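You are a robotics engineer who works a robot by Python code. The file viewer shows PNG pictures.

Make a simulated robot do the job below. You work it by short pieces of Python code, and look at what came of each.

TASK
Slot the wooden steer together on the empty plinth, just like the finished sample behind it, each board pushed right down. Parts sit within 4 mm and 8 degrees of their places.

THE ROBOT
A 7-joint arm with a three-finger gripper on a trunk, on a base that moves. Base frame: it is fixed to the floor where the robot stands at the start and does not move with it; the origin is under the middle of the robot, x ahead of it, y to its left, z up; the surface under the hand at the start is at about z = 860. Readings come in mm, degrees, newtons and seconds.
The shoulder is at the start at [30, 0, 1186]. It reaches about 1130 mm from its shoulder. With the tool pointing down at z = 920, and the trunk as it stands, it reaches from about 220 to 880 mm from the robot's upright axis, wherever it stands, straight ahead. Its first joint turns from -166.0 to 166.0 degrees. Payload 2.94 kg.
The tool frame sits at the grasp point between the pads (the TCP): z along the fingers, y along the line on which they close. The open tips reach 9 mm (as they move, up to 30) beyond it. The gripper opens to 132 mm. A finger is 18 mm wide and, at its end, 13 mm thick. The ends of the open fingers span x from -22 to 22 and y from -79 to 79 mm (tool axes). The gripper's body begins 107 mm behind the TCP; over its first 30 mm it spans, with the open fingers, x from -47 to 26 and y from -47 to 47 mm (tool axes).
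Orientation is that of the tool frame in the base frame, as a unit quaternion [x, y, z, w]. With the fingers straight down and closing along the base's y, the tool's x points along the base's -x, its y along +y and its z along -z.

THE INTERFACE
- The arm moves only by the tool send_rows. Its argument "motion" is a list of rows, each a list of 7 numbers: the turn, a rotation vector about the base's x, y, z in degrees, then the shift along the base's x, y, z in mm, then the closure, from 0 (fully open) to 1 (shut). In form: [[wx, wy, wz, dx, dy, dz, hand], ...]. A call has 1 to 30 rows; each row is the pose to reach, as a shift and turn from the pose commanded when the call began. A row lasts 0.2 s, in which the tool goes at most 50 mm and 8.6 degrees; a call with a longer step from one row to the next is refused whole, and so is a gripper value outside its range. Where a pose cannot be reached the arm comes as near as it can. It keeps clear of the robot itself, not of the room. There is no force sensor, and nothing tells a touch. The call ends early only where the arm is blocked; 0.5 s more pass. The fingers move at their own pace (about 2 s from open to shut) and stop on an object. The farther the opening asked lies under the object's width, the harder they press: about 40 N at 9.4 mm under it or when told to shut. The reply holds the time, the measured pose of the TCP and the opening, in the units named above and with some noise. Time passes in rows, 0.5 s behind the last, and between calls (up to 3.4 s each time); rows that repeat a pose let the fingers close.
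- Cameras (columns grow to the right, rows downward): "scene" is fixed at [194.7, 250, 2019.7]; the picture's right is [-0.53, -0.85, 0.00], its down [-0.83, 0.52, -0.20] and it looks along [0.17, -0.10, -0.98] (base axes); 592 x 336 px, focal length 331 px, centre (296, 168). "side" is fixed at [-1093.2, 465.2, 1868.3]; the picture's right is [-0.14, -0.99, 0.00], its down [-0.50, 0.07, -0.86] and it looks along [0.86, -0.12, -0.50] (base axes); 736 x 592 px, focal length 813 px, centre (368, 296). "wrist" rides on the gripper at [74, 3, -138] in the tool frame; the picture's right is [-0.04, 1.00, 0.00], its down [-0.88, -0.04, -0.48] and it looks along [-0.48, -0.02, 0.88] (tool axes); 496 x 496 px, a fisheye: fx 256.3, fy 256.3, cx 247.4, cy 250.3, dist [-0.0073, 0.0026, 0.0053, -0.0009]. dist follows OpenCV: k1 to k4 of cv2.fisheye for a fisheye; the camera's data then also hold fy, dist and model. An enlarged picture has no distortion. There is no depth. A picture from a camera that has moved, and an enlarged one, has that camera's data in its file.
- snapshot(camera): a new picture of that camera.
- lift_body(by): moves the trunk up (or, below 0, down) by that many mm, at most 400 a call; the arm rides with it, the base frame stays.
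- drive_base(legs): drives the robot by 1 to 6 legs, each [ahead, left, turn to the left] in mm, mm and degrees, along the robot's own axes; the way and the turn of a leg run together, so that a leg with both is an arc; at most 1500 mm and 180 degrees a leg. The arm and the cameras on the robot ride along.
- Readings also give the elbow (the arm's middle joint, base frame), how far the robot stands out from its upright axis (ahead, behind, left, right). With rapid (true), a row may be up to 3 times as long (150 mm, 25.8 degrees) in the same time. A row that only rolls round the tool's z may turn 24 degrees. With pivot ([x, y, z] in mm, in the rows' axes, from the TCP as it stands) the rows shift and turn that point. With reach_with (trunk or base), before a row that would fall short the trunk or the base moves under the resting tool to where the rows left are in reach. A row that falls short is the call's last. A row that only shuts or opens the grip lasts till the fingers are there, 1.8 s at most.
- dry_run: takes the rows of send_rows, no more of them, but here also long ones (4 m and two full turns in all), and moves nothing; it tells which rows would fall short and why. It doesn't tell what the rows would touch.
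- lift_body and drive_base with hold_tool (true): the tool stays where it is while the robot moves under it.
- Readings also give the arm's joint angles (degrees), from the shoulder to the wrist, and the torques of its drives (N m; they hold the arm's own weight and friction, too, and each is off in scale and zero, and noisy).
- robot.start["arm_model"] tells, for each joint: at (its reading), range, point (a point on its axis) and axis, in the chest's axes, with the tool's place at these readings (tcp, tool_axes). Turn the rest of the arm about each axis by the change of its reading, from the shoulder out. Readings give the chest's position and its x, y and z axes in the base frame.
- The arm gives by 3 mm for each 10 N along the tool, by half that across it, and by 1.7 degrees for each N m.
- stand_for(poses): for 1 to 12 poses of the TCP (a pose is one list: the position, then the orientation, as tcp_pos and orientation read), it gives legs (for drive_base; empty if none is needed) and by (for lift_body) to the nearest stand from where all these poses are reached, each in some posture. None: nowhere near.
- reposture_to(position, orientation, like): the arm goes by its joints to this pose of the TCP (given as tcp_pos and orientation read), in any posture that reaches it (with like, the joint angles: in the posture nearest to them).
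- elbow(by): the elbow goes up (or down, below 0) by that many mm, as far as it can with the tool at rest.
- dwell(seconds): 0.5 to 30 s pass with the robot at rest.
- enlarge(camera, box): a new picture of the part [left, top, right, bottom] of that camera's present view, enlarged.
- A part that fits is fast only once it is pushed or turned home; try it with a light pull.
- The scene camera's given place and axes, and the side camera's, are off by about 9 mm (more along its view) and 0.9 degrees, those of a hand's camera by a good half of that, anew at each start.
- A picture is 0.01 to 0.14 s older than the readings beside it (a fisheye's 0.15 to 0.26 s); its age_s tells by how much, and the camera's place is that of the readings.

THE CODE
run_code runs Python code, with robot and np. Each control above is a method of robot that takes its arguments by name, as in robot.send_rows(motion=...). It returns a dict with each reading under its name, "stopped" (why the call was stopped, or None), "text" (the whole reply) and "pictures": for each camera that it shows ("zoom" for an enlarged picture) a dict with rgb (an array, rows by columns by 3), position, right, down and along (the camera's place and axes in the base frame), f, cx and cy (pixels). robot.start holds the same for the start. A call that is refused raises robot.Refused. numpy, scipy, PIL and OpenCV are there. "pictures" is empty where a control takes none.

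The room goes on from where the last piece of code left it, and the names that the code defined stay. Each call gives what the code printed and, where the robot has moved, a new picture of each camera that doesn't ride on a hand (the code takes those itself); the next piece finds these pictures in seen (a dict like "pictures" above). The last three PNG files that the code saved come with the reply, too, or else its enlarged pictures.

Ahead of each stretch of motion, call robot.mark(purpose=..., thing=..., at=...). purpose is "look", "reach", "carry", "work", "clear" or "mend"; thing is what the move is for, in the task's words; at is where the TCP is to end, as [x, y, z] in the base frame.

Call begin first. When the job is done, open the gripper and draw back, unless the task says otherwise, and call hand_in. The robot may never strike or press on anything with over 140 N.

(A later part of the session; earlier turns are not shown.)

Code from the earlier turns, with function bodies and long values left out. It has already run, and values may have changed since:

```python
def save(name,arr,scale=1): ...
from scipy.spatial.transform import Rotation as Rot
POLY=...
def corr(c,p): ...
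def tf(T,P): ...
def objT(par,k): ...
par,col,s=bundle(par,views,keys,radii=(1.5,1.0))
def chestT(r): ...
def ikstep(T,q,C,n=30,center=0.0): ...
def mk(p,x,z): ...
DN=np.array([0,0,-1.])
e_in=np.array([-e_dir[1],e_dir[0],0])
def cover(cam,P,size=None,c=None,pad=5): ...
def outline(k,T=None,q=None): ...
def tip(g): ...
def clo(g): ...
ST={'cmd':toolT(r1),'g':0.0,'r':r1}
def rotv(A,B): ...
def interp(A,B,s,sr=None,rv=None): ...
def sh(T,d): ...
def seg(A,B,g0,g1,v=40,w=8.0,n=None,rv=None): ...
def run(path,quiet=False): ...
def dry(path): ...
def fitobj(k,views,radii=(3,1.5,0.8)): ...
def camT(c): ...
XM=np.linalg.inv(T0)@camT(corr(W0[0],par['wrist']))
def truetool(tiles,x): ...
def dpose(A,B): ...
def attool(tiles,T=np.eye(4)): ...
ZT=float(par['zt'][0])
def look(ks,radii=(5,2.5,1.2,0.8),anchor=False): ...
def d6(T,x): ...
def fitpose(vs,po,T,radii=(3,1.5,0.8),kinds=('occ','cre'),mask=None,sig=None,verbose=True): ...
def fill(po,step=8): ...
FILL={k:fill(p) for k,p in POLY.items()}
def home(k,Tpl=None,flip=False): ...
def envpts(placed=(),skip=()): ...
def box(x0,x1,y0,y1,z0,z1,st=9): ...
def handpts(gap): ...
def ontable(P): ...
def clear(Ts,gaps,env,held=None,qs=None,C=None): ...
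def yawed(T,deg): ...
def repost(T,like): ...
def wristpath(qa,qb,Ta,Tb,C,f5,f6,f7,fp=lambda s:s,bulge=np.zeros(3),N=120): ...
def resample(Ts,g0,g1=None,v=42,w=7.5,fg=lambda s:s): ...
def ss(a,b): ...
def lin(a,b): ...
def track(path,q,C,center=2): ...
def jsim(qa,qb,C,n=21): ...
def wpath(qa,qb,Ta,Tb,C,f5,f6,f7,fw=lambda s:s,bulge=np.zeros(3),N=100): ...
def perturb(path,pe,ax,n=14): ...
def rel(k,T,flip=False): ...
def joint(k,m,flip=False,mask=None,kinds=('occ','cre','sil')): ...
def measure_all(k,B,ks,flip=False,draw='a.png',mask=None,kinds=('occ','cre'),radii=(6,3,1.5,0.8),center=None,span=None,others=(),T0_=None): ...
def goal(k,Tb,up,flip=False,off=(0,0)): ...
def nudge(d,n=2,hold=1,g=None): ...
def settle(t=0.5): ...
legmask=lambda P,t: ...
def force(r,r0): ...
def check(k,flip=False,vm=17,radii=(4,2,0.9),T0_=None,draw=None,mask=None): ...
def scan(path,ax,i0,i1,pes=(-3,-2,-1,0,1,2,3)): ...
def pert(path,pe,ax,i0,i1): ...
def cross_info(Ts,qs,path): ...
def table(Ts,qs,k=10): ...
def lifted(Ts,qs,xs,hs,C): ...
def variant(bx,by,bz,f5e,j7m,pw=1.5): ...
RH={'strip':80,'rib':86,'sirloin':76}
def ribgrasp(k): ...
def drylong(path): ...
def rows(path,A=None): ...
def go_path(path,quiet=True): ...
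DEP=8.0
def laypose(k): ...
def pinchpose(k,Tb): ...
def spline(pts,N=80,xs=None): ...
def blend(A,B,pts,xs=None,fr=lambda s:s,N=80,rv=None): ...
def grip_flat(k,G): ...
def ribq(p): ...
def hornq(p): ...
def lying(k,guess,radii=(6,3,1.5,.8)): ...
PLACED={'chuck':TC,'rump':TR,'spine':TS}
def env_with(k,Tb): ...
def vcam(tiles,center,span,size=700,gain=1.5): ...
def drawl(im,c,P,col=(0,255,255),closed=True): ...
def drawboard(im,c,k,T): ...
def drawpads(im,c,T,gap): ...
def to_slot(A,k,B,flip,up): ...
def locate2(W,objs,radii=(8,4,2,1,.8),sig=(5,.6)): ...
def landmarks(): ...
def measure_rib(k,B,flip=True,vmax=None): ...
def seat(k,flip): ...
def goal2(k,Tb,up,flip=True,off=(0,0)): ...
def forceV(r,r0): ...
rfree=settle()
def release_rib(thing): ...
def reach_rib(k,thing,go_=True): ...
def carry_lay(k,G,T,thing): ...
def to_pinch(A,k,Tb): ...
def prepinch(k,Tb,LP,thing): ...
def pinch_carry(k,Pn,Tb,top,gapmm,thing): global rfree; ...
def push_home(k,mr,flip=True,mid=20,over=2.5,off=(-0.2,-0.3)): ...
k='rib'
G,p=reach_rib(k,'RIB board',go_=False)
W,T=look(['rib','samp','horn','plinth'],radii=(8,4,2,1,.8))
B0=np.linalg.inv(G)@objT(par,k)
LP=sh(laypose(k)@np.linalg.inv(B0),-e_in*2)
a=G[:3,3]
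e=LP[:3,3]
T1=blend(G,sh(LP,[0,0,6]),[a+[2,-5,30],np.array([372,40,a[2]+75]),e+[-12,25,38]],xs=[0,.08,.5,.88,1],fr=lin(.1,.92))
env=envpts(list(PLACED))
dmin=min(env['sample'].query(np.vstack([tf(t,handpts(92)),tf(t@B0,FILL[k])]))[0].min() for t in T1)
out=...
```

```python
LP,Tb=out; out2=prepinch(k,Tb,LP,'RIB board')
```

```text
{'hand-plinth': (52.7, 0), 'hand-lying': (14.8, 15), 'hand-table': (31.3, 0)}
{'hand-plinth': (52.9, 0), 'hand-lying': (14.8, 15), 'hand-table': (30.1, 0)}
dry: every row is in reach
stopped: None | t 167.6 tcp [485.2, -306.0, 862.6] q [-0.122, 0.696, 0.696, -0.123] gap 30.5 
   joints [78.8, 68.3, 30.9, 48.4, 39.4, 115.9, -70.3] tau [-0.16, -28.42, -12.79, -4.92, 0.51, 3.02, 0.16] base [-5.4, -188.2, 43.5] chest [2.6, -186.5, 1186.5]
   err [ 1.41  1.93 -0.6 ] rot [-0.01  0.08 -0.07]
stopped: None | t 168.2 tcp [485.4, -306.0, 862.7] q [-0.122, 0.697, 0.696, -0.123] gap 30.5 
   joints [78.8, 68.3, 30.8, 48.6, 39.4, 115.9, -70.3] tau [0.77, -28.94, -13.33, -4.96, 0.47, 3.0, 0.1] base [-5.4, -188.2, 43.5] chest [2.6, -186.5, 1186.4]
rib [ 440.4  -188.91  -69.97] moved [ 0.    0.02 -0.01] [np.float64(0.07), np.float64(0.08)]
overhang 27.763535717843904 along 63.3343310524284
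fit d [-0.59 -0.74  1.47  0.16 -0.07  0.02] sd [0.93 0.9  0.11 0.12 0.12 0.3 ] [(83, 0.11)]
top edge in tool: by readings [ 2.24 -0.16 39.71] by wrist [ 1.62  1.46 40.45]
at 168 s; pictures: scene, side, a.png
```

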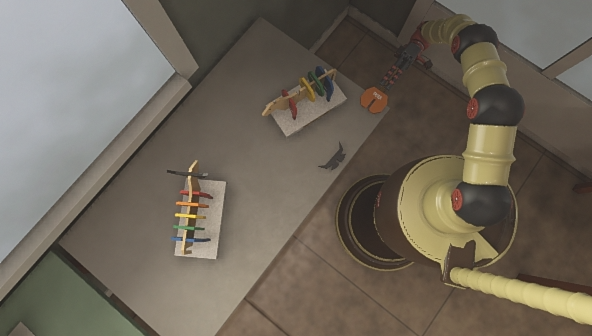

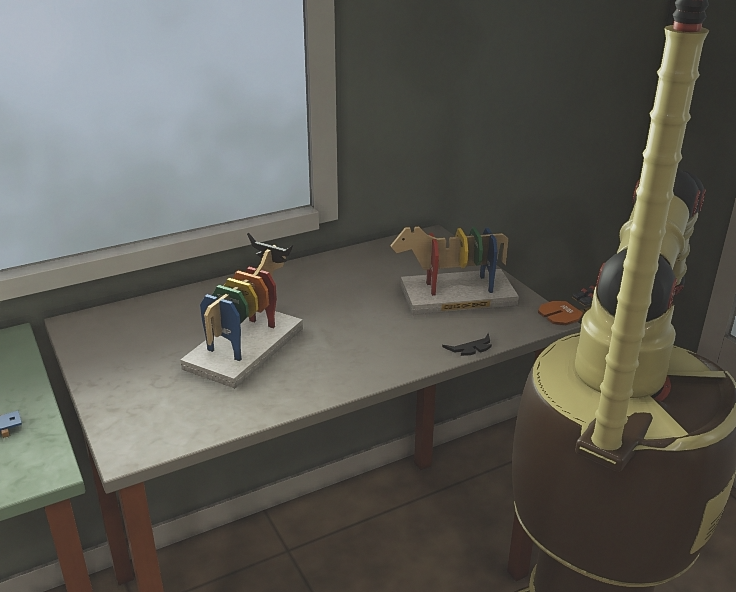

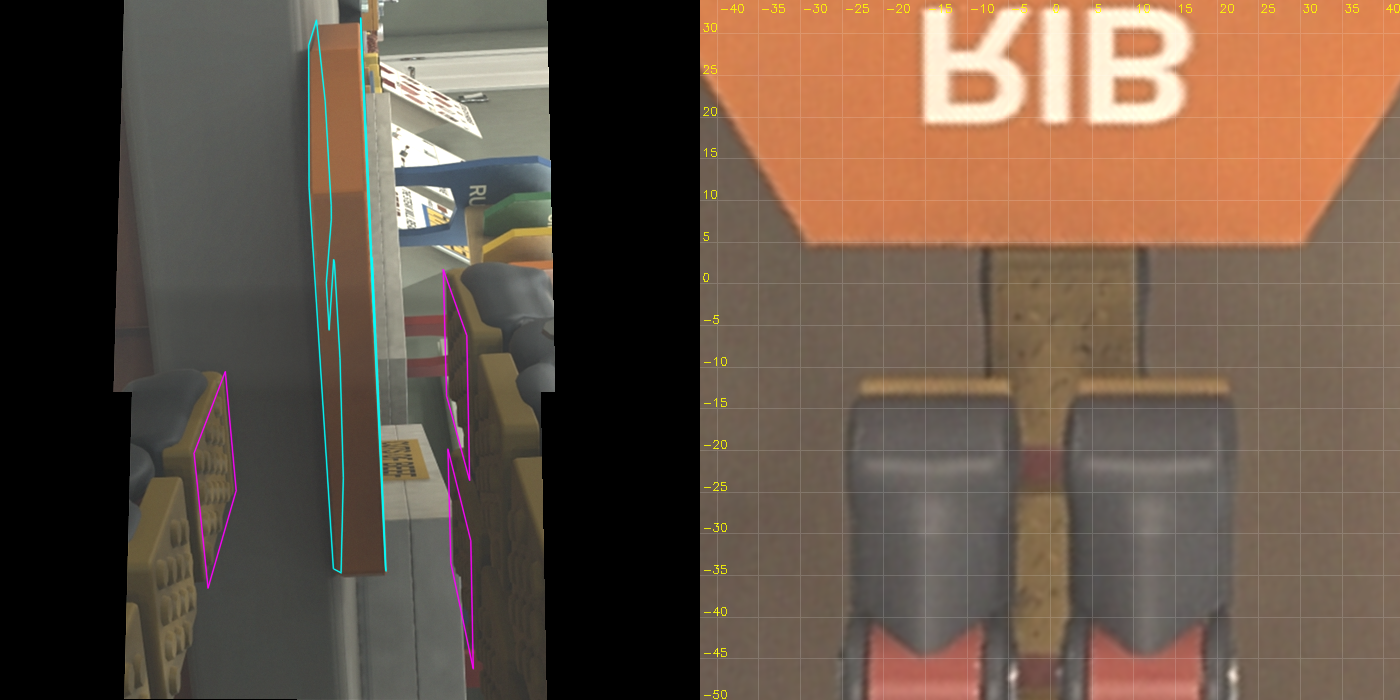

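```python
def pinch_carry(k,Pn,Tb,top,gapmm,thing,lat=0):
    global rfree
    A=ST['cmd']; g=ST['g']; z=A[:3,2]; P1=sh(A,z*(gapmm+2+DEP+0.2)+[0,0,0.8+top[1]]+Tb[:3,0]*lat)
    r=run(seg(A,P1,g,g,n=2)+[(P1,g),(P1,1.0),(P1,1.0)])
    if abs(r['finger_gap']-8)>1.5: print('BAD PINCH'); return None
    B2=np.linalg.inv(Pn)@Tb; B2[1,3]=0; B2[2,3]+=0.3; ST['cmd']=Pn.copy(); g=ST['g']
    T3,E=to_slot(ST['cmd'],k,B2,True,RH[k]-38+28+14); p3=resample(T3,g,v=42,w=7.5)
    env=envpts(list(PLACED)); clear([p[0] for p in p3],8,env,(k,B2))
    dmin=min(env[n].query(tf(t@B2,FILL[k]))[0].min()-4 for t in T3 for n in env if n.endswith('*')); print('clearance',dmin)
    if dmin<9 or not drylong(p3): return None
    robot.mark(purpose='carry',thing=thing,at=list(map(float,(home(k,flip=True)@np.linalg.inv(B2))[:3,3])))
    r=go_path(p3); rfree=settle()
    return measure_rib(k,B2)
Pn,Tb,top=out2; mr=pinch_carry(k,Pn,Tb,top,11.5,'RIB board',lat=1.8)
```

```text
stopped: None | t 170.4 tcp [475.0, -284.8, 863.9] q [-0.121, 0.697, 0.696, -0.123] gap 7.8 
   joints [78.0, 65.3, 33.1, 51.9, 39.6, 113.5, -71.6] tau [0.48, -28.02, -12.94, -4.85, 0.45, 3.15, 0.08] base [-5.4, -188.2, 43.5] chest [2.5, -186.4, 1186.4]
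   err [ 0.34  3.36 -1.56] rot [-0.11  0.15 -0.16]
{'held-plinth': (49.8, 0), 'held-chuck*': (28.6, 15), 'held-rump*': (54.2, 10), 'held-spine*': (11.5, 15), 'held-strip*': (27.3, 15), 'held-sirloin*': (41.8, 12), 'held-table': (34.3, 0)}
clearance 11.49035977559827
dry: every row is in reach
stopped: None | t 174.7 tcp [574.2, 28.0, 1140.1] q [-0.01, 1.0, 0.001, 0.001] gap 7.8 
   joints [24.6, 7.3, 29.3, 80.6, 0.2, 62.4, 17.6] tau [0.91, -19.73, -15.79, -9.85, -0.01, 0.15, 0.0] base [-5.4, -188.2, 43.5] chest [1.0, -182.7, 1186.6]
   err [0.21 3.68 1.5 ] rot [ 0.12 -0.12  0.04]
stopped: None | t 175.2 tcp [574.3, 28.0, 1140.0] q [-0.01, 1.0, 0.001, 0.001] gap 7.8 
   joints [24.6, 7.3, 29.3, 80.6, 0.2, 62.4, 17.6] tau [0.5, -20.43, -15.75, -9.53, -0.05, 0.01, 0.03] base [-5.4, -188.2, 43.5] chest [1.1, -182.7, 1186.6]
fit d [-1.01  1.36 -0.83  0.36  0.05  0.5 ] sd [0.14 0.17 0.06 0.08 0.05 0.25] [(154, 0.07), (126, 0.1)]
fixed rel [-2.86  1.35 92.73 -0.38 -0.25  0.08]  slot at [ 0.29  0.59 -0.08  0.14  0.04  0.24]
locate2 [ 2.18 -2.12 10.74  0.2  -0.05  0.29] 738 0.11
fit d [ 0.29  0.32 -0.35  0.65  0.01 -0.04] sd [0.93 0.97 0.31 0.11 0.49 0.98] [(42, 0.08)]
wrist rel [-2.83  0.1  92.18  0.26 -0.46  0.04] tool true-cmd [-0.1   3.18  1.9   0.19 -0.22  0.03]
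at 175 s; pictures: scene, side, a.png
```

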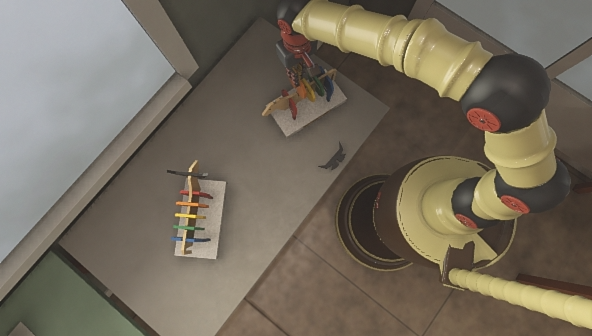

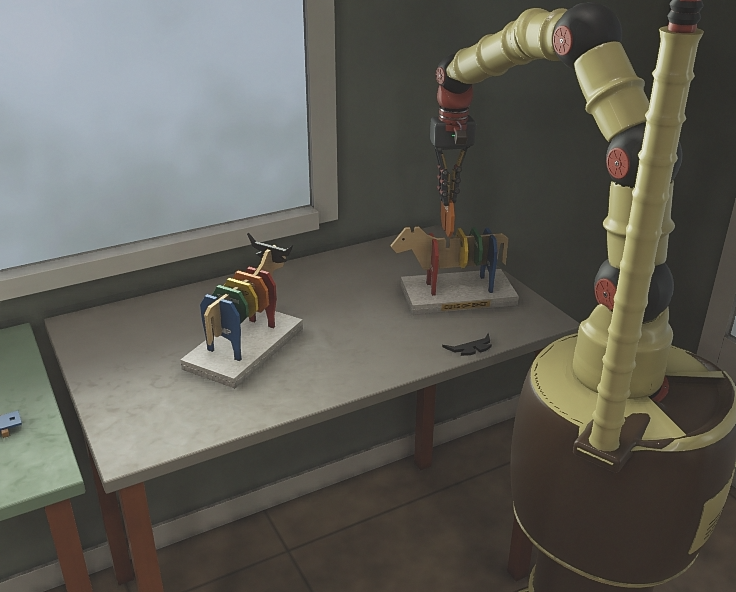

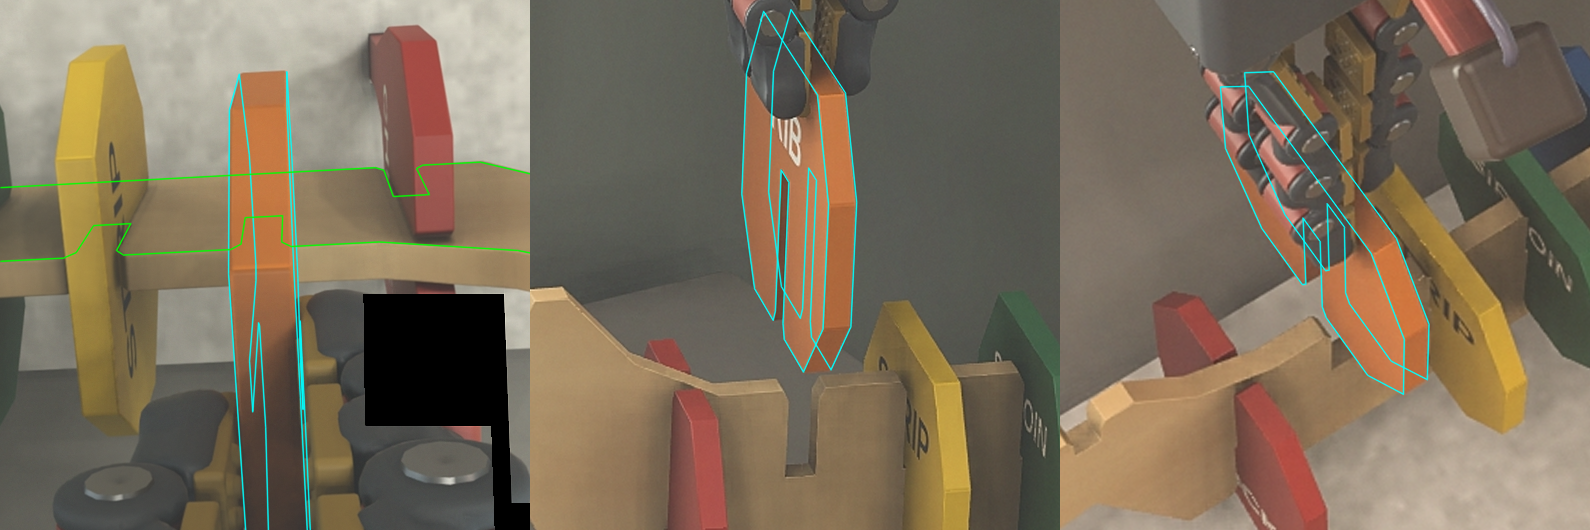

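```python
robot.mark(purpose='work',thing='RIB board',at=list(map(float,(seat(k,True)@np.linalg.inv(mr['Bw']))[:3,3])))
Tm=interp(mr['Tf'],mr['Tw'],.5); ST['cmd']=mr['T'].copy(); g=ST['g']
P1=goal2(k,Tm,79); P2=goal2(k,Tm,53)
r=run([(P1,g)]+seg(P1,P2,g,g,n=2)); rfree=settle(); mr=measure_rib(k,np.linalg.inv(mr['T'])@Tm)
e=rel(k,mr['Tf'],True)
if abs(e[0]-.3)<2 and abs(e[1]-.6)<2:
    Tm=interp(mr['Tf'],mr['Tw'],.5); ST['cmd']=mr['T'].copy(); off=(-0.1,-0.2)
    P1=goal2(k,Tm,48,True,off); P2=goal2(k,Tm,20,True,off); P3=goal2(k,Tm,-2.8,True,off)
    r=run([(P1,g)]+seg(P1,P2,g,g,v=8)+[(P2,g)]); f=forceV(r,rfree); print('force',f)
    if np.linalg.norm(f)<9:
        r=run(seg(P2,P3,g,g,v=6)); r=settle(); print('force',forceV(r,rfree))
    mr=measure_rib(k,np.linalg.inv(mr['T'])@Tm)
```

```text
stopped: None | t 176.3 tcp [573.4, 22.8, 1100.5] q [-0.011, 1.0, 0.004, 0.001] gap 7.8 
   joints [25.1, 7.9, 31.6, 82.3, 0.4, 57.6, 17.0] tau [0.72, -20.03, -15.76, -9.08, -0.13, 0.24, 0.05] base [-5.4, -188.2, 43.5] chest [1.3, -182.7, 1186.6]
   err [-0.06 -0.84 -0.45] rot [-0.13  0.29 -0.06]
stopped: None | t 176.8 tcp [573.2, 23.0, 1100.2] q [-0.011, 1.0, 0.005, 0.002] gap 7.8 
   joints [25.1, 7.8, 31.7, 82.3, 0.6, 57.5, 16.9] tau [1.12, -20.75, -15.77, -9.11, -0.01, 0.01, -0.02] base [-5.4, -188.2, 43.5] chest [1.2, -182.6, 1186.6]
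fit d [-0.59  0.45 -0.09 -0.03 -0.21  0.42] sd [0.17 0.22 0.06 0.09 0.05 0.37] [(140, 0.08), (110, 0.1)]
fixed rel [ 1.01  0.34 52.61 -0.45  0.06 -0.03]  slot at [ 0.29  0.59 -0.08  0.14  0.04  0.24]
locate2 [ 3.94 -1.55 11.1   0.13 -0.    0.33] 717 0.13
fit d [ 0.26  0.3  -0.02  0.06 -0.07  0.  ] sd [0.92 0.97 0.29 0.11 0.47 0.98] [(43, 0.09)]
wrist rel [ 0.99 -0.74 53.01  0.18 -0.06 -0.06] tool true-cmd [-1.12 -0.61 -0.21 -0.03 -0.04 -0.23]
stopped: None | t 178.6 tcp [573.6, 24.0, 1066.7] q [-0.016, 1.0, 0.003, 0.005] gap 7.8 
   joints [25.0, 9.0, 33.5, 83.1, 0.2, 53.5, 16.8] tau [0.45, -20.21, -16.23, -9.36, -0.15, 0.02, 0.04] base [-5.4, -188.2, 43.5] chest [1.1, -182.7, 1186.6]
   err [ 1.21  0.22 -1.14] rot [-0.24  0.15  0.46]
force [-0.19  0.34 -0.33]
stopped: None | t 179.7 tcp [572.6, 23.5, 1047.6] q [-0.014, 1.0, 0.002, 0.007] gap 7.8 
   joints [25.0, 9.8, 34.5, 83.4, 0.2, 51.2, 16.8] tau [0.0, -18.96, -13.67, -7.3, -0.15, 0.3, 0.06] base [-5.4, -188.2, 43.5] chest [0.8, -182.8, 1186.7]
   err [ 0.21 -0.28  2.56] rot [-0.35 -0.08  0.23]
stopped: None | t 180.2 tcp [572.6, 23.5, 1047.6] q [-0.014, 1.0, 0.002, 0.007] gap 7.8 
   joints [25.0, 9.8, 34.5, 83.4, 0.2, 51.2, 16.8] tau [1.27, -18.26, -13.65, -7.23, -0.12, 0.11, -0.03] base [-5.4, -188.2, 43.5] chest [0.7, -182.8, 1186.7]
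force [0.18 0.48 4.14]
fit d [-0.01  0.25 -0.34 -0.16  0.11  0.1 ] sd [0.17 0.23 0.08 0.1  0.08 0.37] [(111, 0.12), (109, 0.11)]
fixed rel [ 1.37  0.68 -0.07  0.12 -0.16  0.58]  slot at [ 0.29  0.59 -0.08  0.14  0.04  0.24]
locate2 [ 4.03 -1.32 11.77  0.28 -0.16  0.21] 682 0.17
fit d [ 0.28  0.19 -0.03 -0.05 -0.2  -0.08] sd [0.92 0.97 0.28 0.11 0.45 0.97] [(43, 0.06)]
wrist rel [ 0.89  0.2  -0.07  0.28 -0.3   0.27] tool true-cmd [-0.06  0.01  2.62 -0.39 -0.07  0.23]
at 180 s; pictures: scene, side, a.png
```

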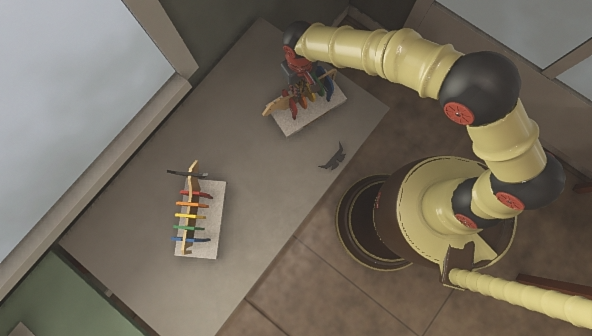

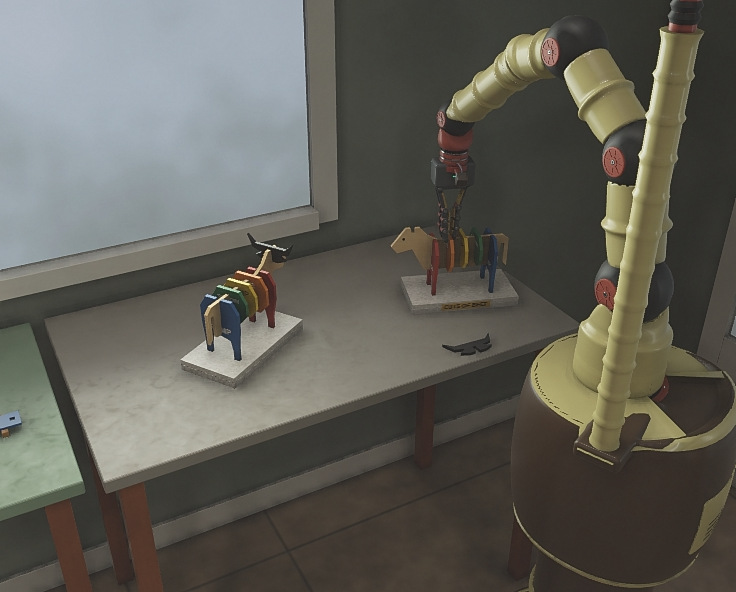

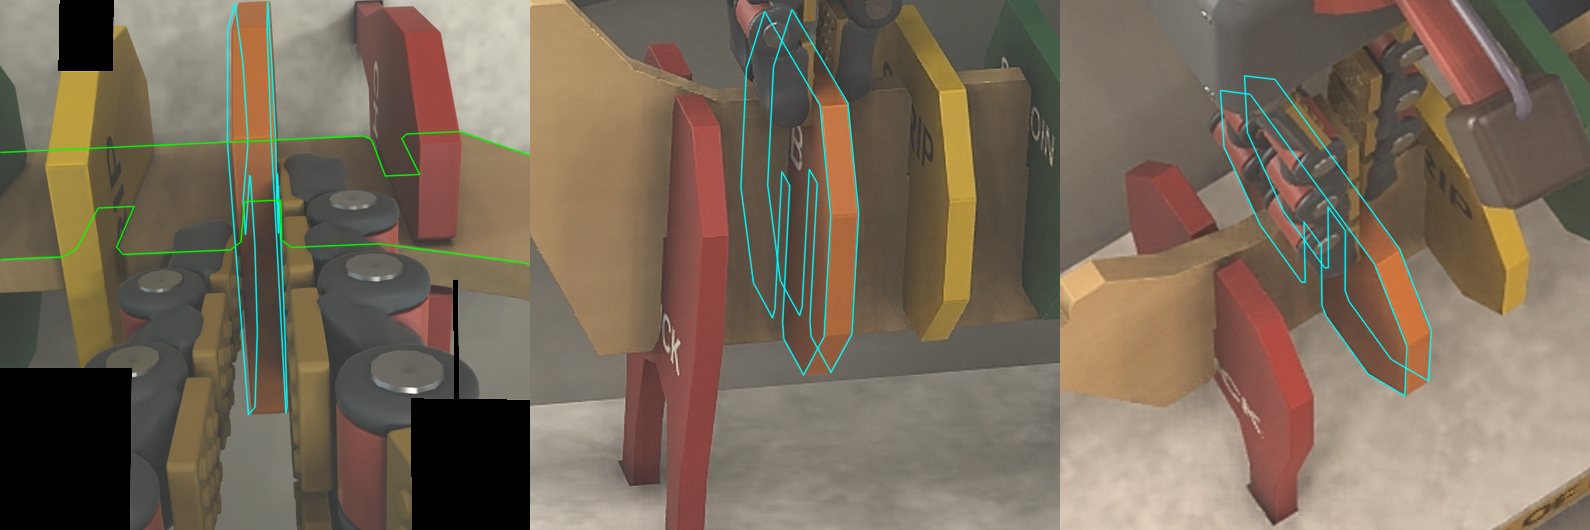

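```python
r=release_rib('RIB board')
PLACED['rib']=check('rib',flip=True,vm=-5,radii=(2,.9),draw='a.png'); PLACED['spine']=check('spine',vm=-10,radii=(2,.9))
k='horn'; par[k]=fitobj(k,[('scene',cover('scene',outline(k))),('side',cover('side',outline(k)))]); FILL['horn']=fill(POLY['horn'])
Th=objT(par,k); HW=119.9; TILT=3.0
def horngrasp(Th):
    U,V=Th[:3,0],Th[:3,1]; V=Rot.from_euler('z',0.8,degrees=True).apply(V); t=np.radians(TILT)
    z=DN*np.cos(t)-V*np.sin(t); x=V*np.cos(t)+DN*np.sin(t); G=mk([0,0,0],x,z)
    tipc=tf(Th,[0.4,53.8,0]); G[:3,3]=tipc-G[:3,:3]@[-6.3,0,tip(HW)-2]
    low=tf(G,[22,0,tip(HW)])[2]; G[2,3]+=ZT+0.4-low; return G
G=horngrasp(Th); Bh=np.linalg.inv(G)@Th; print(G[:3,3],'tips in tool',tf(Bh,[[59.9,53.8,0],[-59.9,53.8,0]]),tip(HW))
C=chestT(ST['r']); qa=np.array(ST['r']['joint angles']); env=envpts(list(PLACED))
A=ST['cmd']; H=sh(G,[0,0,11]); a=A[:3,3]; e=G[:3,3]
A2=yawed(A,100); Ts1=[]
def yawblend(A,B,pts,xs,fr,yaw,N=100):
    P=spline([A[:3,3]]+list(pts)+[B[:3,3]],N,xs); Ay=yawed(A,yaw); rv=rotv(Ay,B); out=[]
    for p,s in zip(P,np.linspace(0,1,N+1)):
        T=yawed(A,yaw*fr(s)); T[:3,:3]=Rot.from_rotvec(rv*ss(.5,1)(s)).as_matrix()@T[:3,:3]; T[:3,3]=p; out.append(T)
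    return out
az=lambda T:np.degrees(np.arctan2(T[1,0],T[0,0])); yaw=(az(G)-az(A))%360; print(yaw)
Ts=yawblend(A,H,[a+[-45,0,28],np.array([415,22,1040.]),e+[4,0,60]],[0,.15,.52,.85,1],lin(.02,.96),yaw)
go=clo(130); p=resample(Ts,ST['g'],go,v=46,w=8.2,fg=lin(.1,.75)); qs=track(p,qa,C); print(len(p),qs[-1])
clear([x[0] for x in p],[131.8*(1-x[1]) for x in p],env,None,qs,C); drylong(p+[(G,go),(yawed(G,2),go)])
E=seat(k,False)@np.linalg.inv(Bh); q,err=ikstep(E,[45,20,60,70,-91,-91,-145],C); print(q,err); clear([E],120,env,None,[q],C)
```

```text
rib rel [ 0.65  0.15 -0.08 -0.11 -0.2   0.5 ] [(154, 0.11), (150, 0.12)]
spine rel [ 0.2   1.06 -0.17  0.12  0.04  0.28] [(454, 0.19), (424, 0.16)]
horn [322.99   6.19  16.66] moved [ 0.04 -0.06  0.01] [np.float64(0.1), np.float64(0.09)]
[381.31  23.33 875.31] tips in tool [[ -7.14  59.49  13.2 ]
 [ -5.47 -60.29  13.11]] 15.274004788363108
196.0883047772175
25 [  16.37    1.41   52.04  101.52    0.99   27.96 -171.17]
{'hand-chuck*': (36.5, 0), 'hand-spine*': (36.0, 0), 'hand-strip*': (30.0, 0), 'hand-sirloin*': (51.3, 0), 'hand-rib*': (29.8, 0), 'hand-table': (16.5, 24)}
dry: every row is in reach
[  43.95   17.11   58.85   69.7   -93.13  -88.53 -146.63] 8.90703899765863e-07
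{'hand-chuck*': (54.1, 0), 'hand-rump*': (25.1, 0), 'hand-spine*': (23.9, 0), 'hand-strip*': (16.7, 0), 'hand-sirloin*': (15.1, 0), 'hand-rib*': (42.2, 0), 'wrist-rump*': (32.0, 0), 'wrist-spine*': (34.9, 0), 'wrist-strip*': (64.4, 0), 'wrist-sirloin*': (40.0, 0), 'wrist2-rump*': (33.6, 0), 'wrist2-spine*': (25.1, 0), 'wrist2-sirloin*': (53.6, 0), 'fore-rump*': (51.0, 0), 'fore-spine*': (36.0, 0)}
at 182 s; pictures: scene, side, a.png
```

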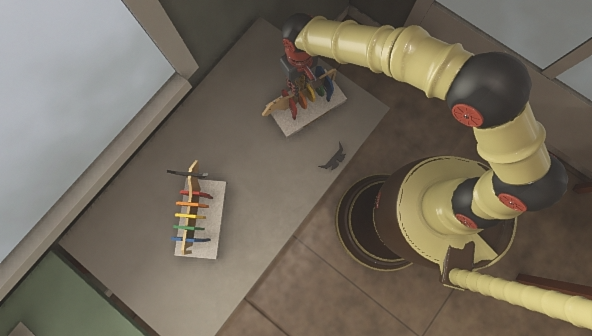

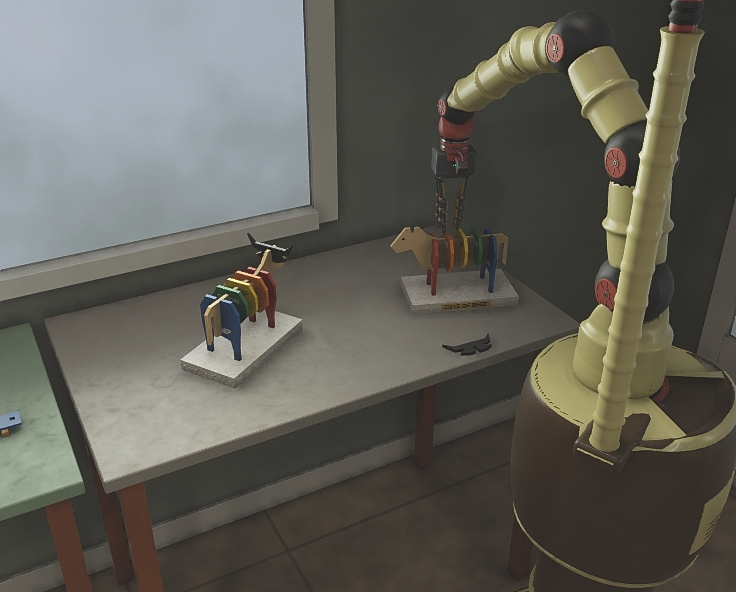

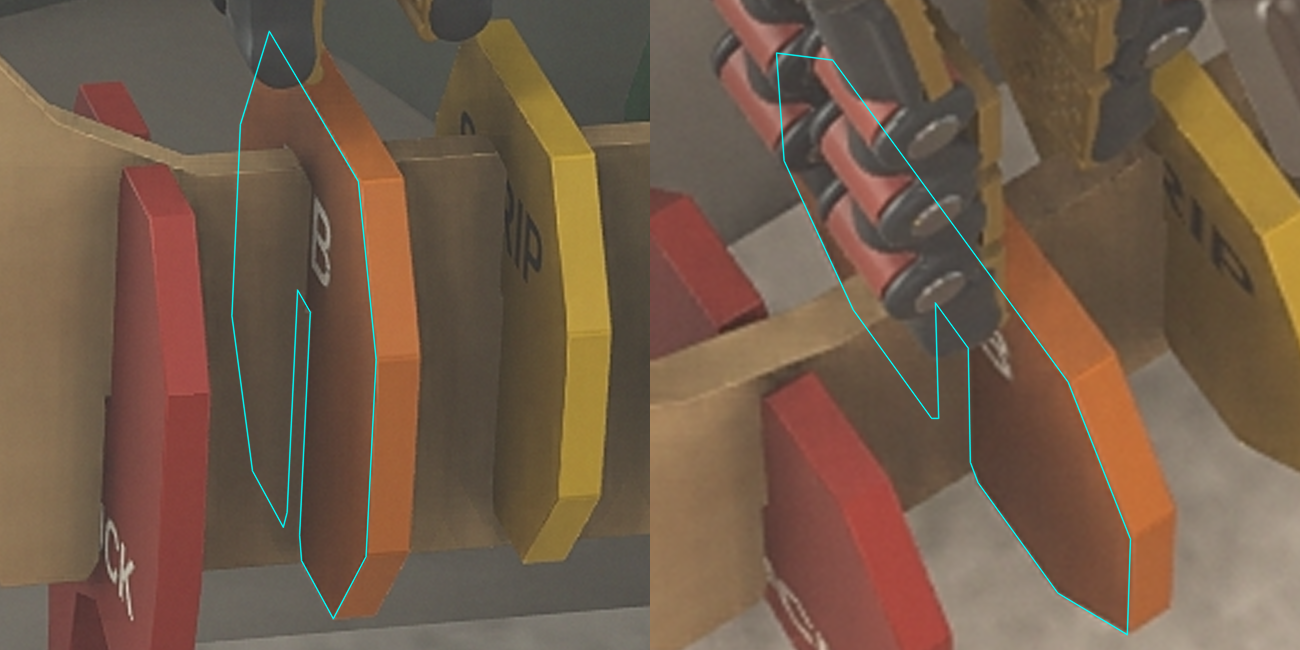

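```python
robot.mark(purpose='reach',thing='horns board',at=list(map(float,G[:3,3]))); r=go_path(p); settle()
def horn_in_tool(B,draw='a.png',sig=(5,5,3,.5,.5,3),gap=None):
    c=robot.snapshot(camera='wrist')['pictures']['wrist']; Tw=camT(corr(c,par['wrist']))@np.linalg.inv(XM); gap=gap or ST['r']['finger_gap']
    W=cover('wrist',np.vstack([outline('horn',Tw@B),tf(Tw,[[x,y*gap/2,z] for x in(-22,0,22) for y in(-1,1) for z in(0,14)])]),c=c); Wt=attool(W)
    B2,_=fitpose([(Wt,np.zeros(6))],POLY['horn']*.997,B,radii=(5,2.5,1.2,.7),kinds=('occ',),sig=list(sig))
    print('tips in tool',tf(B2,[[59.9,53.8,0],[-59.9,53.8,0]]),'tip reach',tip(gap))
    ims=[]
    for cen,span in((tf(B2,[0,30,0]),170),(tf(B2,[-58,52,0]),50),(tf(B2,[58,52,0]),50)):
        c,im=vcam(Wt,cen,span,530,gain=1.8); drawboard(im,c,'horn',B2); drawpads(im,c,np.eye(4),gap); ims.append(im)
    save(draw,np.hstack(ims)); return B2,W
W,T=look(['horn','plinth'],radii=(8,4,2,1,.8))
B2,W=horn_in_tool(np.linalg.inv(T)@Th)
```

```text
stopped: None | t 187.6 tcp [381.1, 21.1, 886.4] q [0.988, 0.154, -0.026, 0.002] gap 130.1 
   joints [16.9, 1.6, 50.6, 103.4, 1.6, 27.1, -172.6] tau [-0.3, -15.49, -13.04, -5.06, -0.18, 0.12, 0.06] base [-5.4, -188.2, 43.5] chest [-0.3, -182.4, 1186.3]
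   err [-0.21 -2.23  0.09] rot [0.23 0.05 0.26]
stopped: None | t 188.1 tcp [381.0, 21.5, 886.6] q [0.988, 0.153, -0.025, 0.002] gap 130.1 
   joints [16.8, 1.6, 50.6, 103.4, 1.6, 27.0, -172.3] tau [0.66, -15.74, -13.03, -5.1, -0.07, 0.17, 0.05] base [-5.4, -188.2, 43.5] chest [-0.2, -181.8, 1184.5]
locate [ 3.01 -2.31 13.39 -0.05  0.01  0.46] n 118 med 0.046 world shift [ 0.02 -0.27 -2.18] turn [-0.23  0.29 -0.07]
true [379.88  22.11 886.1 ] true-cmd [-1.43 -1.22 -0.2   0.01  0.19  0.12]
fit d [-0.03 -0.55 -0.53  0.02 -0.1  -0.02] sd [0.1  0.42 0.42 0.26 0.36 0.29] [(81, 0.02)]
tips in tool [[ -5.44  58.75  24.29]
 [ -3.47 -61.03  24.52]] tip reach 10.138056926730535
at 188 s; pictures: scene, side, a.png
```

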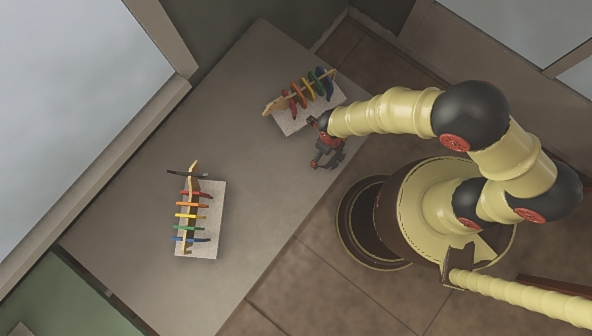

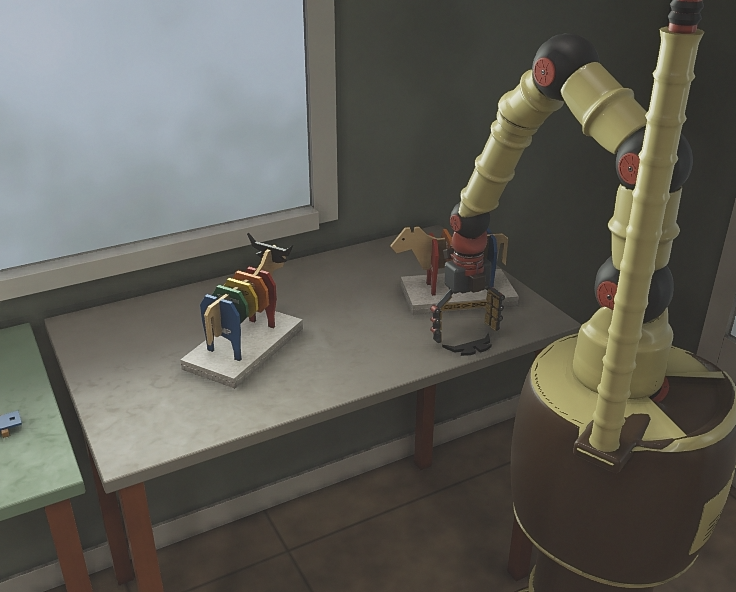

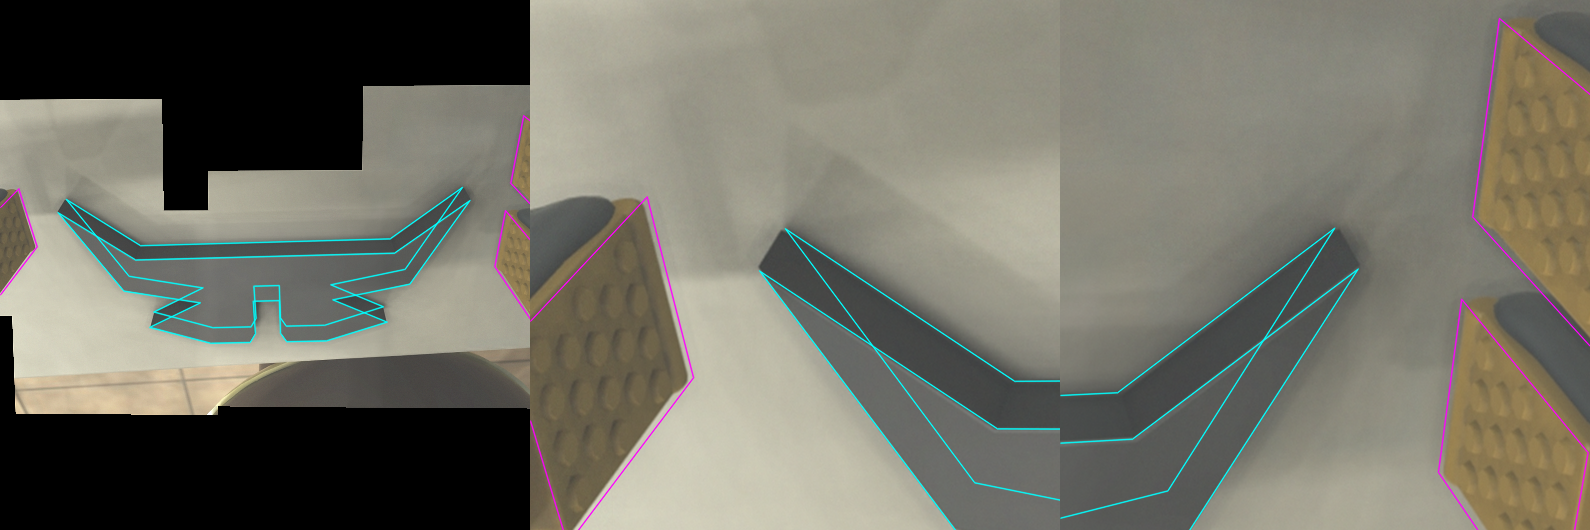

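```python
ST['cmd']=T.copy(); g=ST['g']
mid=lambda B:tf(B,[0,53.8,0])
d=T[:3,:3]@(mid(B2)-mid(Bh)); print(d); P1=sh(T,d)
r=run(seg(T,P1,g,g,n=2)); r=settle()
B3,W=horn_in_tool(sh(B2,mid(Bh)-mid(B2)))
```

```text
[  0.93   1.09 -11.34]
stopped: None | t 189.5 tcp [383.0, 23.9, 874.0] q [0.988, 0.153, -0.025, 0.002] gap 130.1 
   joints [16.8, 3.1, 51.2, 102.4, 1.7, 26.0, -172.4] tau [0.79, -15.38, -12.72, -5.25, -0.09, 0.24, -0.02] base [-5.4, -188.2, 43.5] chest [-0.2, -181.8, 1184.5]
   err [ 2.18  0.7  -0.76] rot [ 0.23 -0.25  0.02]
stopped: None | t 190.0 tcp [383.0, 23.9, 874.1] q [0.988, 0.153, -0.025, 0.002] gap 130.1 
   joints [16.8, 3.1, 51.2, 102.4, 1.7, 26.0, -172.3] tau [0.22, -15.87, -13.28, -5.03, -0.18, 0.21, 0.13] base [-5.4, -188.2, 43.5] chest [-0.2, -181.9, 1184.5]
fit d [ 0.1  -1.17  0.5  -0.06 -0.13  0.14] sd [0.1  0.43 0.39 0.25 0.34 0.3 ] [(82, 0.03)]
tips in tool [[ -8.35  59.49  12.5 ]
 [ -6.64 -60.3   13.01]] tip reach 10.138056926730535
at 190 s; pictures: scene, side, a.png
```

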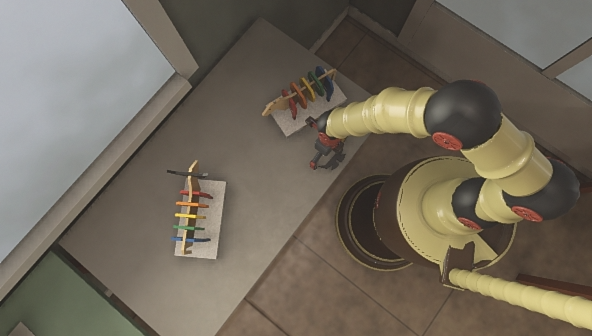

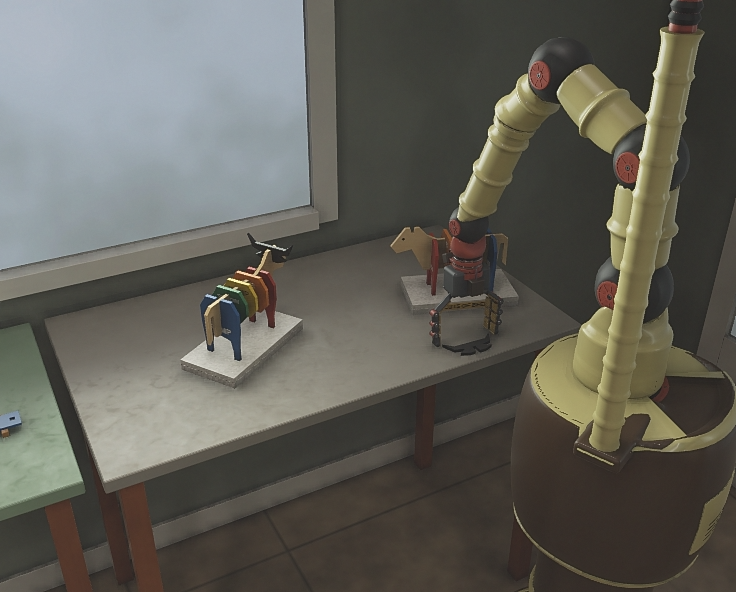

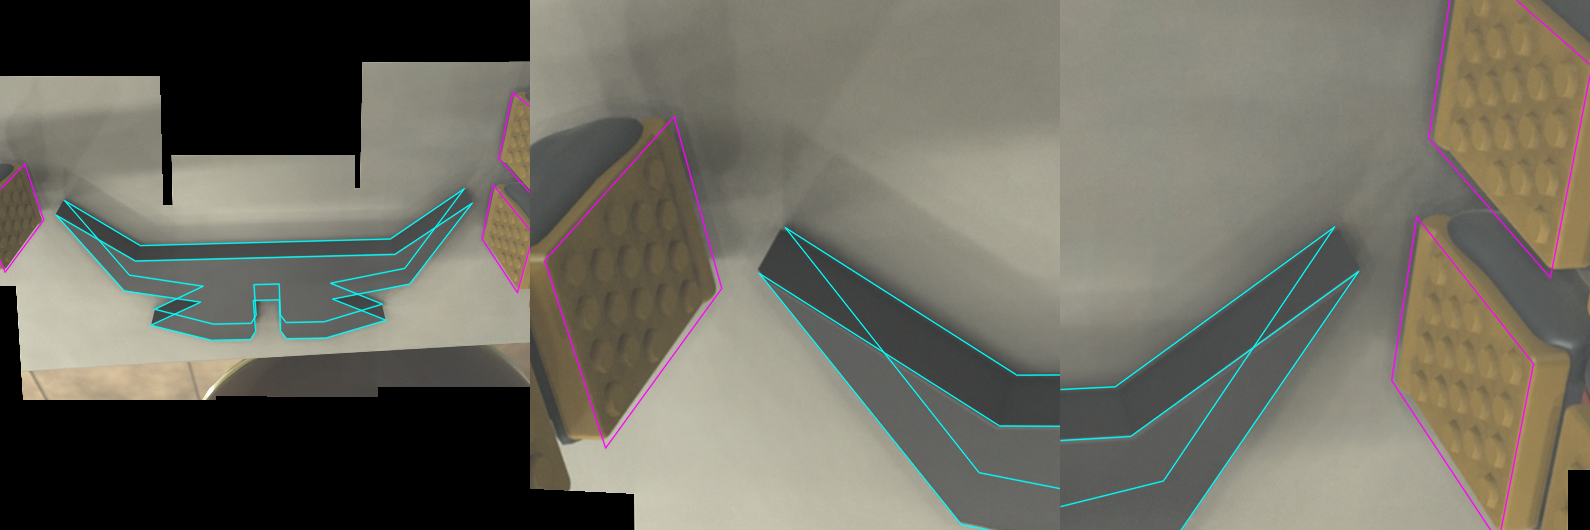

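```python
A=ST['cmd']; g=ST['g']; P1=sh(A,-A[:3,0]*1.0+[0,0,0.2]); gc=clo(HW-6.5)
r=run([(P1,g),(P1,g),(P1,gc),(P1,gc)]); r=settle()
B4,W=horn_in_tool(sh(B3,[1,0,0]),sig=(5,5,3,2,2,3))
```

```text
stopped: None | t 192.0 tcp [381.6, 24.1, 876.3] q [0.988, 0.153, -0.024, 0.003] gap 119.5 
   joints [16.6, 2.2, 52.0, 102.1, 1.2, 26.3, -171.8] tau [-0.15, -14.84, -12.09, -4.14, -0.19, 0.5, 0.12] base [-5.4, -188.2, 43.5] chest [-0.4, -182.0, 1184.5]
   err [1.73 1.2  1.28] rot [ 0.14 -0.38  0.03]
stopped: None | t 192.5 tcp [381.6, 24.1, 876.3] q [0.988, 0.153, -0.025, 0.004] gap 119.5 
   joints [16.6, 2.2, 52.0, 102.1, 1.2, 26.3, -171.8] tau [0.26, -14.61, -12.31, -4.52, -0.06, 0.5, -0.01] base [-5.4, -188.2, 43.5] chest [-0.3, -181.9, 1184.5]
fit d [-0.07 -0.43 -1.65 -0.22  0.12 -0.54] sd [0.1  0.44 0.41 0.29 0.49 0.42] [(80, 0.02)]
tips in tool [[ -8.25  59.75  14.47]
 [ -5.42 -60.01  14.66]] tip reach 15.451406052002447
at 193 s; pictures: scene, side, a.png
```

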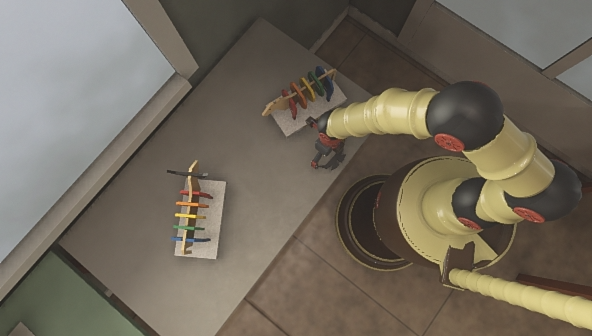

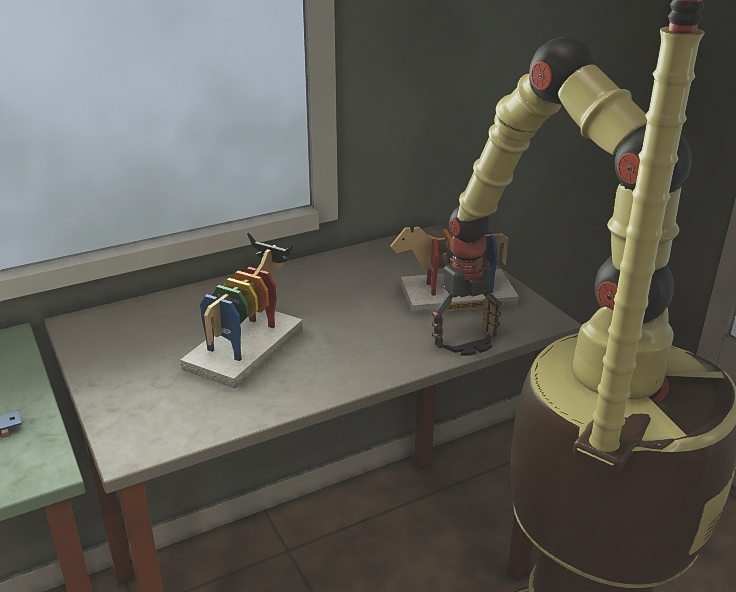

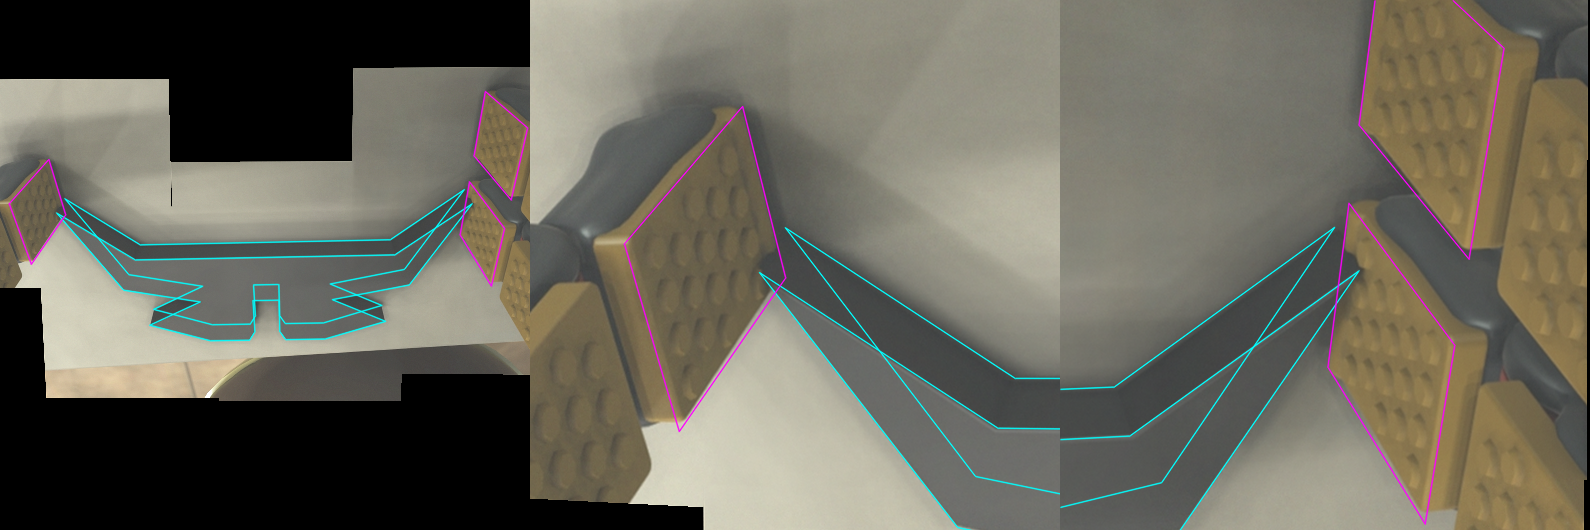

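```python
robot.mark(purpose='carry',thing='horns board',at=list(map(float,(seat(k,False)@np.linalg.inv(B4))[:3,3])))
A=ST['cmd']; g=ST['g']; L1=sh(A,[0,0,14]); L2=sh(yawed(A,-9),[0,0,130])
r=run([(L1,g)]+seg(L1,L2,g,g,v=40))
B5,W=horn_in_tool(B4,sig=(3,3,3,5,2,3)); print(dpose(B4,B5))
C=chestT(ST['r']); qa=np.array(ST['r']['joint angles']); qa[4]=0
PRE=sh(seat(k,False)@np.linalg.inv(B5),[0,0,30+16]); qb,e=ikstep(PRE,[44,12,58,72,-93,-88,-147],C); print(qa,qb,e)
Ts,qs=wpath(qa,qb,ST['cmd'],PRE,C,ss(0.4,1),lin(0.05,.95),ss(.3,1),bulge=np.array([-50,0,70.]))
Ts=lifted(Ts,qs,[0,.2,.4,.6,.8,1],[0,60,75,45,15,0],C)
table(Ts,qs); clear(Ts[::2],120,env,('horn',B5),qs[::2],C)
path=resample(Ts,g,v=40,w=7); print(len(path)); ax,j=cross_info(Ts,qs,path); ok=scan(path,ax,j-6,j+6,pes=(-3,-2,-1,-.5,0,.5,1,2,3,4))
```

```text
stopped: None | t 193.8 tcp [381.1, 25.3, 1005.0] q [0.997, 0.074, -0.025, 0.003] gap 119.5 
   joints [16.6, -8.6, 42.9, 106.8, 1.3, 41.6, -162.6] tau [0.73, -12.95, -13.41, -7.16, -0.05, 0.36, -0.02] base [-5.4, -188.2, 43.5] chest [-0.7, -182.9, 1186.1]
   err [ 1.23  2.4  -0.02] rot [-0.15 -0.32 -0.08]
fit d [ 0.05  0.08  0.11  0.06  0.1  -0.1 ] sd [0.14 0.43 0.4  0.28 0.47 0.4 ] [(76, 0.03)]
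tips in tool [[ -8.28  59.87  14.42]
 [ -5.25 -59.89  14.4 ]] tip reach 15.451406052002447
[ 0.08  0.02 -0.09  0.1   0.07  0.1 ]
[  16.6   -8.6   42.9  106.8    0.    41.6 -162.6] [  44.08   12.68   57.29   72.03  -93.33  -88.86 -143.55] 3.9890029947594725e-08
[[  17.   -9.   43.  107.    0.   42. -163.  380.   23. 1005.]
 [  19.  -11.   44.  106.    0.   34. -163.  420.   20. 1052.]
 [  22.  -13.   46.  106.    0.   20. -163.  491.   25. 1099.]
 [  25.  -14.   47.  105.    0.    5. -163.  560.   20. 1147.]
 [  28.  -14.   49.  103.    0.   -9. -162.  621.    5. 1196.]
 [  31.  -13.   50.  101.   -7.  -24. -159.  670.   -6. 1231.]
 [  34.  -10.   52.   97.  -24.  -38. -155.  694.   17. 1247.]
 [  37.   -6.   53.   93.  -47.  -53. -151.  679.   68. 1236.]
 [  40.   -0.   54.   87.  -69.  -67. -147.  630.  108. 1199.]
 [  42.    6.   56.   80.  -86.  -82. -145.  574.  115. 1163.]
 [  44.   13.   57.   72.  -93.  -89. -144.  572.   97. 1130.]]
{'hand-rump*': (68.9, 50), 'hand-strip*': (60.9, 50), 'hand-sirloin*': (60.0, 9), 'held-chuck*': (62.2, 50), 'held-spine*': (13.2, 50), 'held-strip*': (64.9, 14), 'held-sirloin*': (64.3, 11), 'held-rib*': (67.4, 14)}
25
ok [-0.5, 0, 0.5, 1, 2, 3, 4]
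at 194 s; pictures: scene, side, a.png
```

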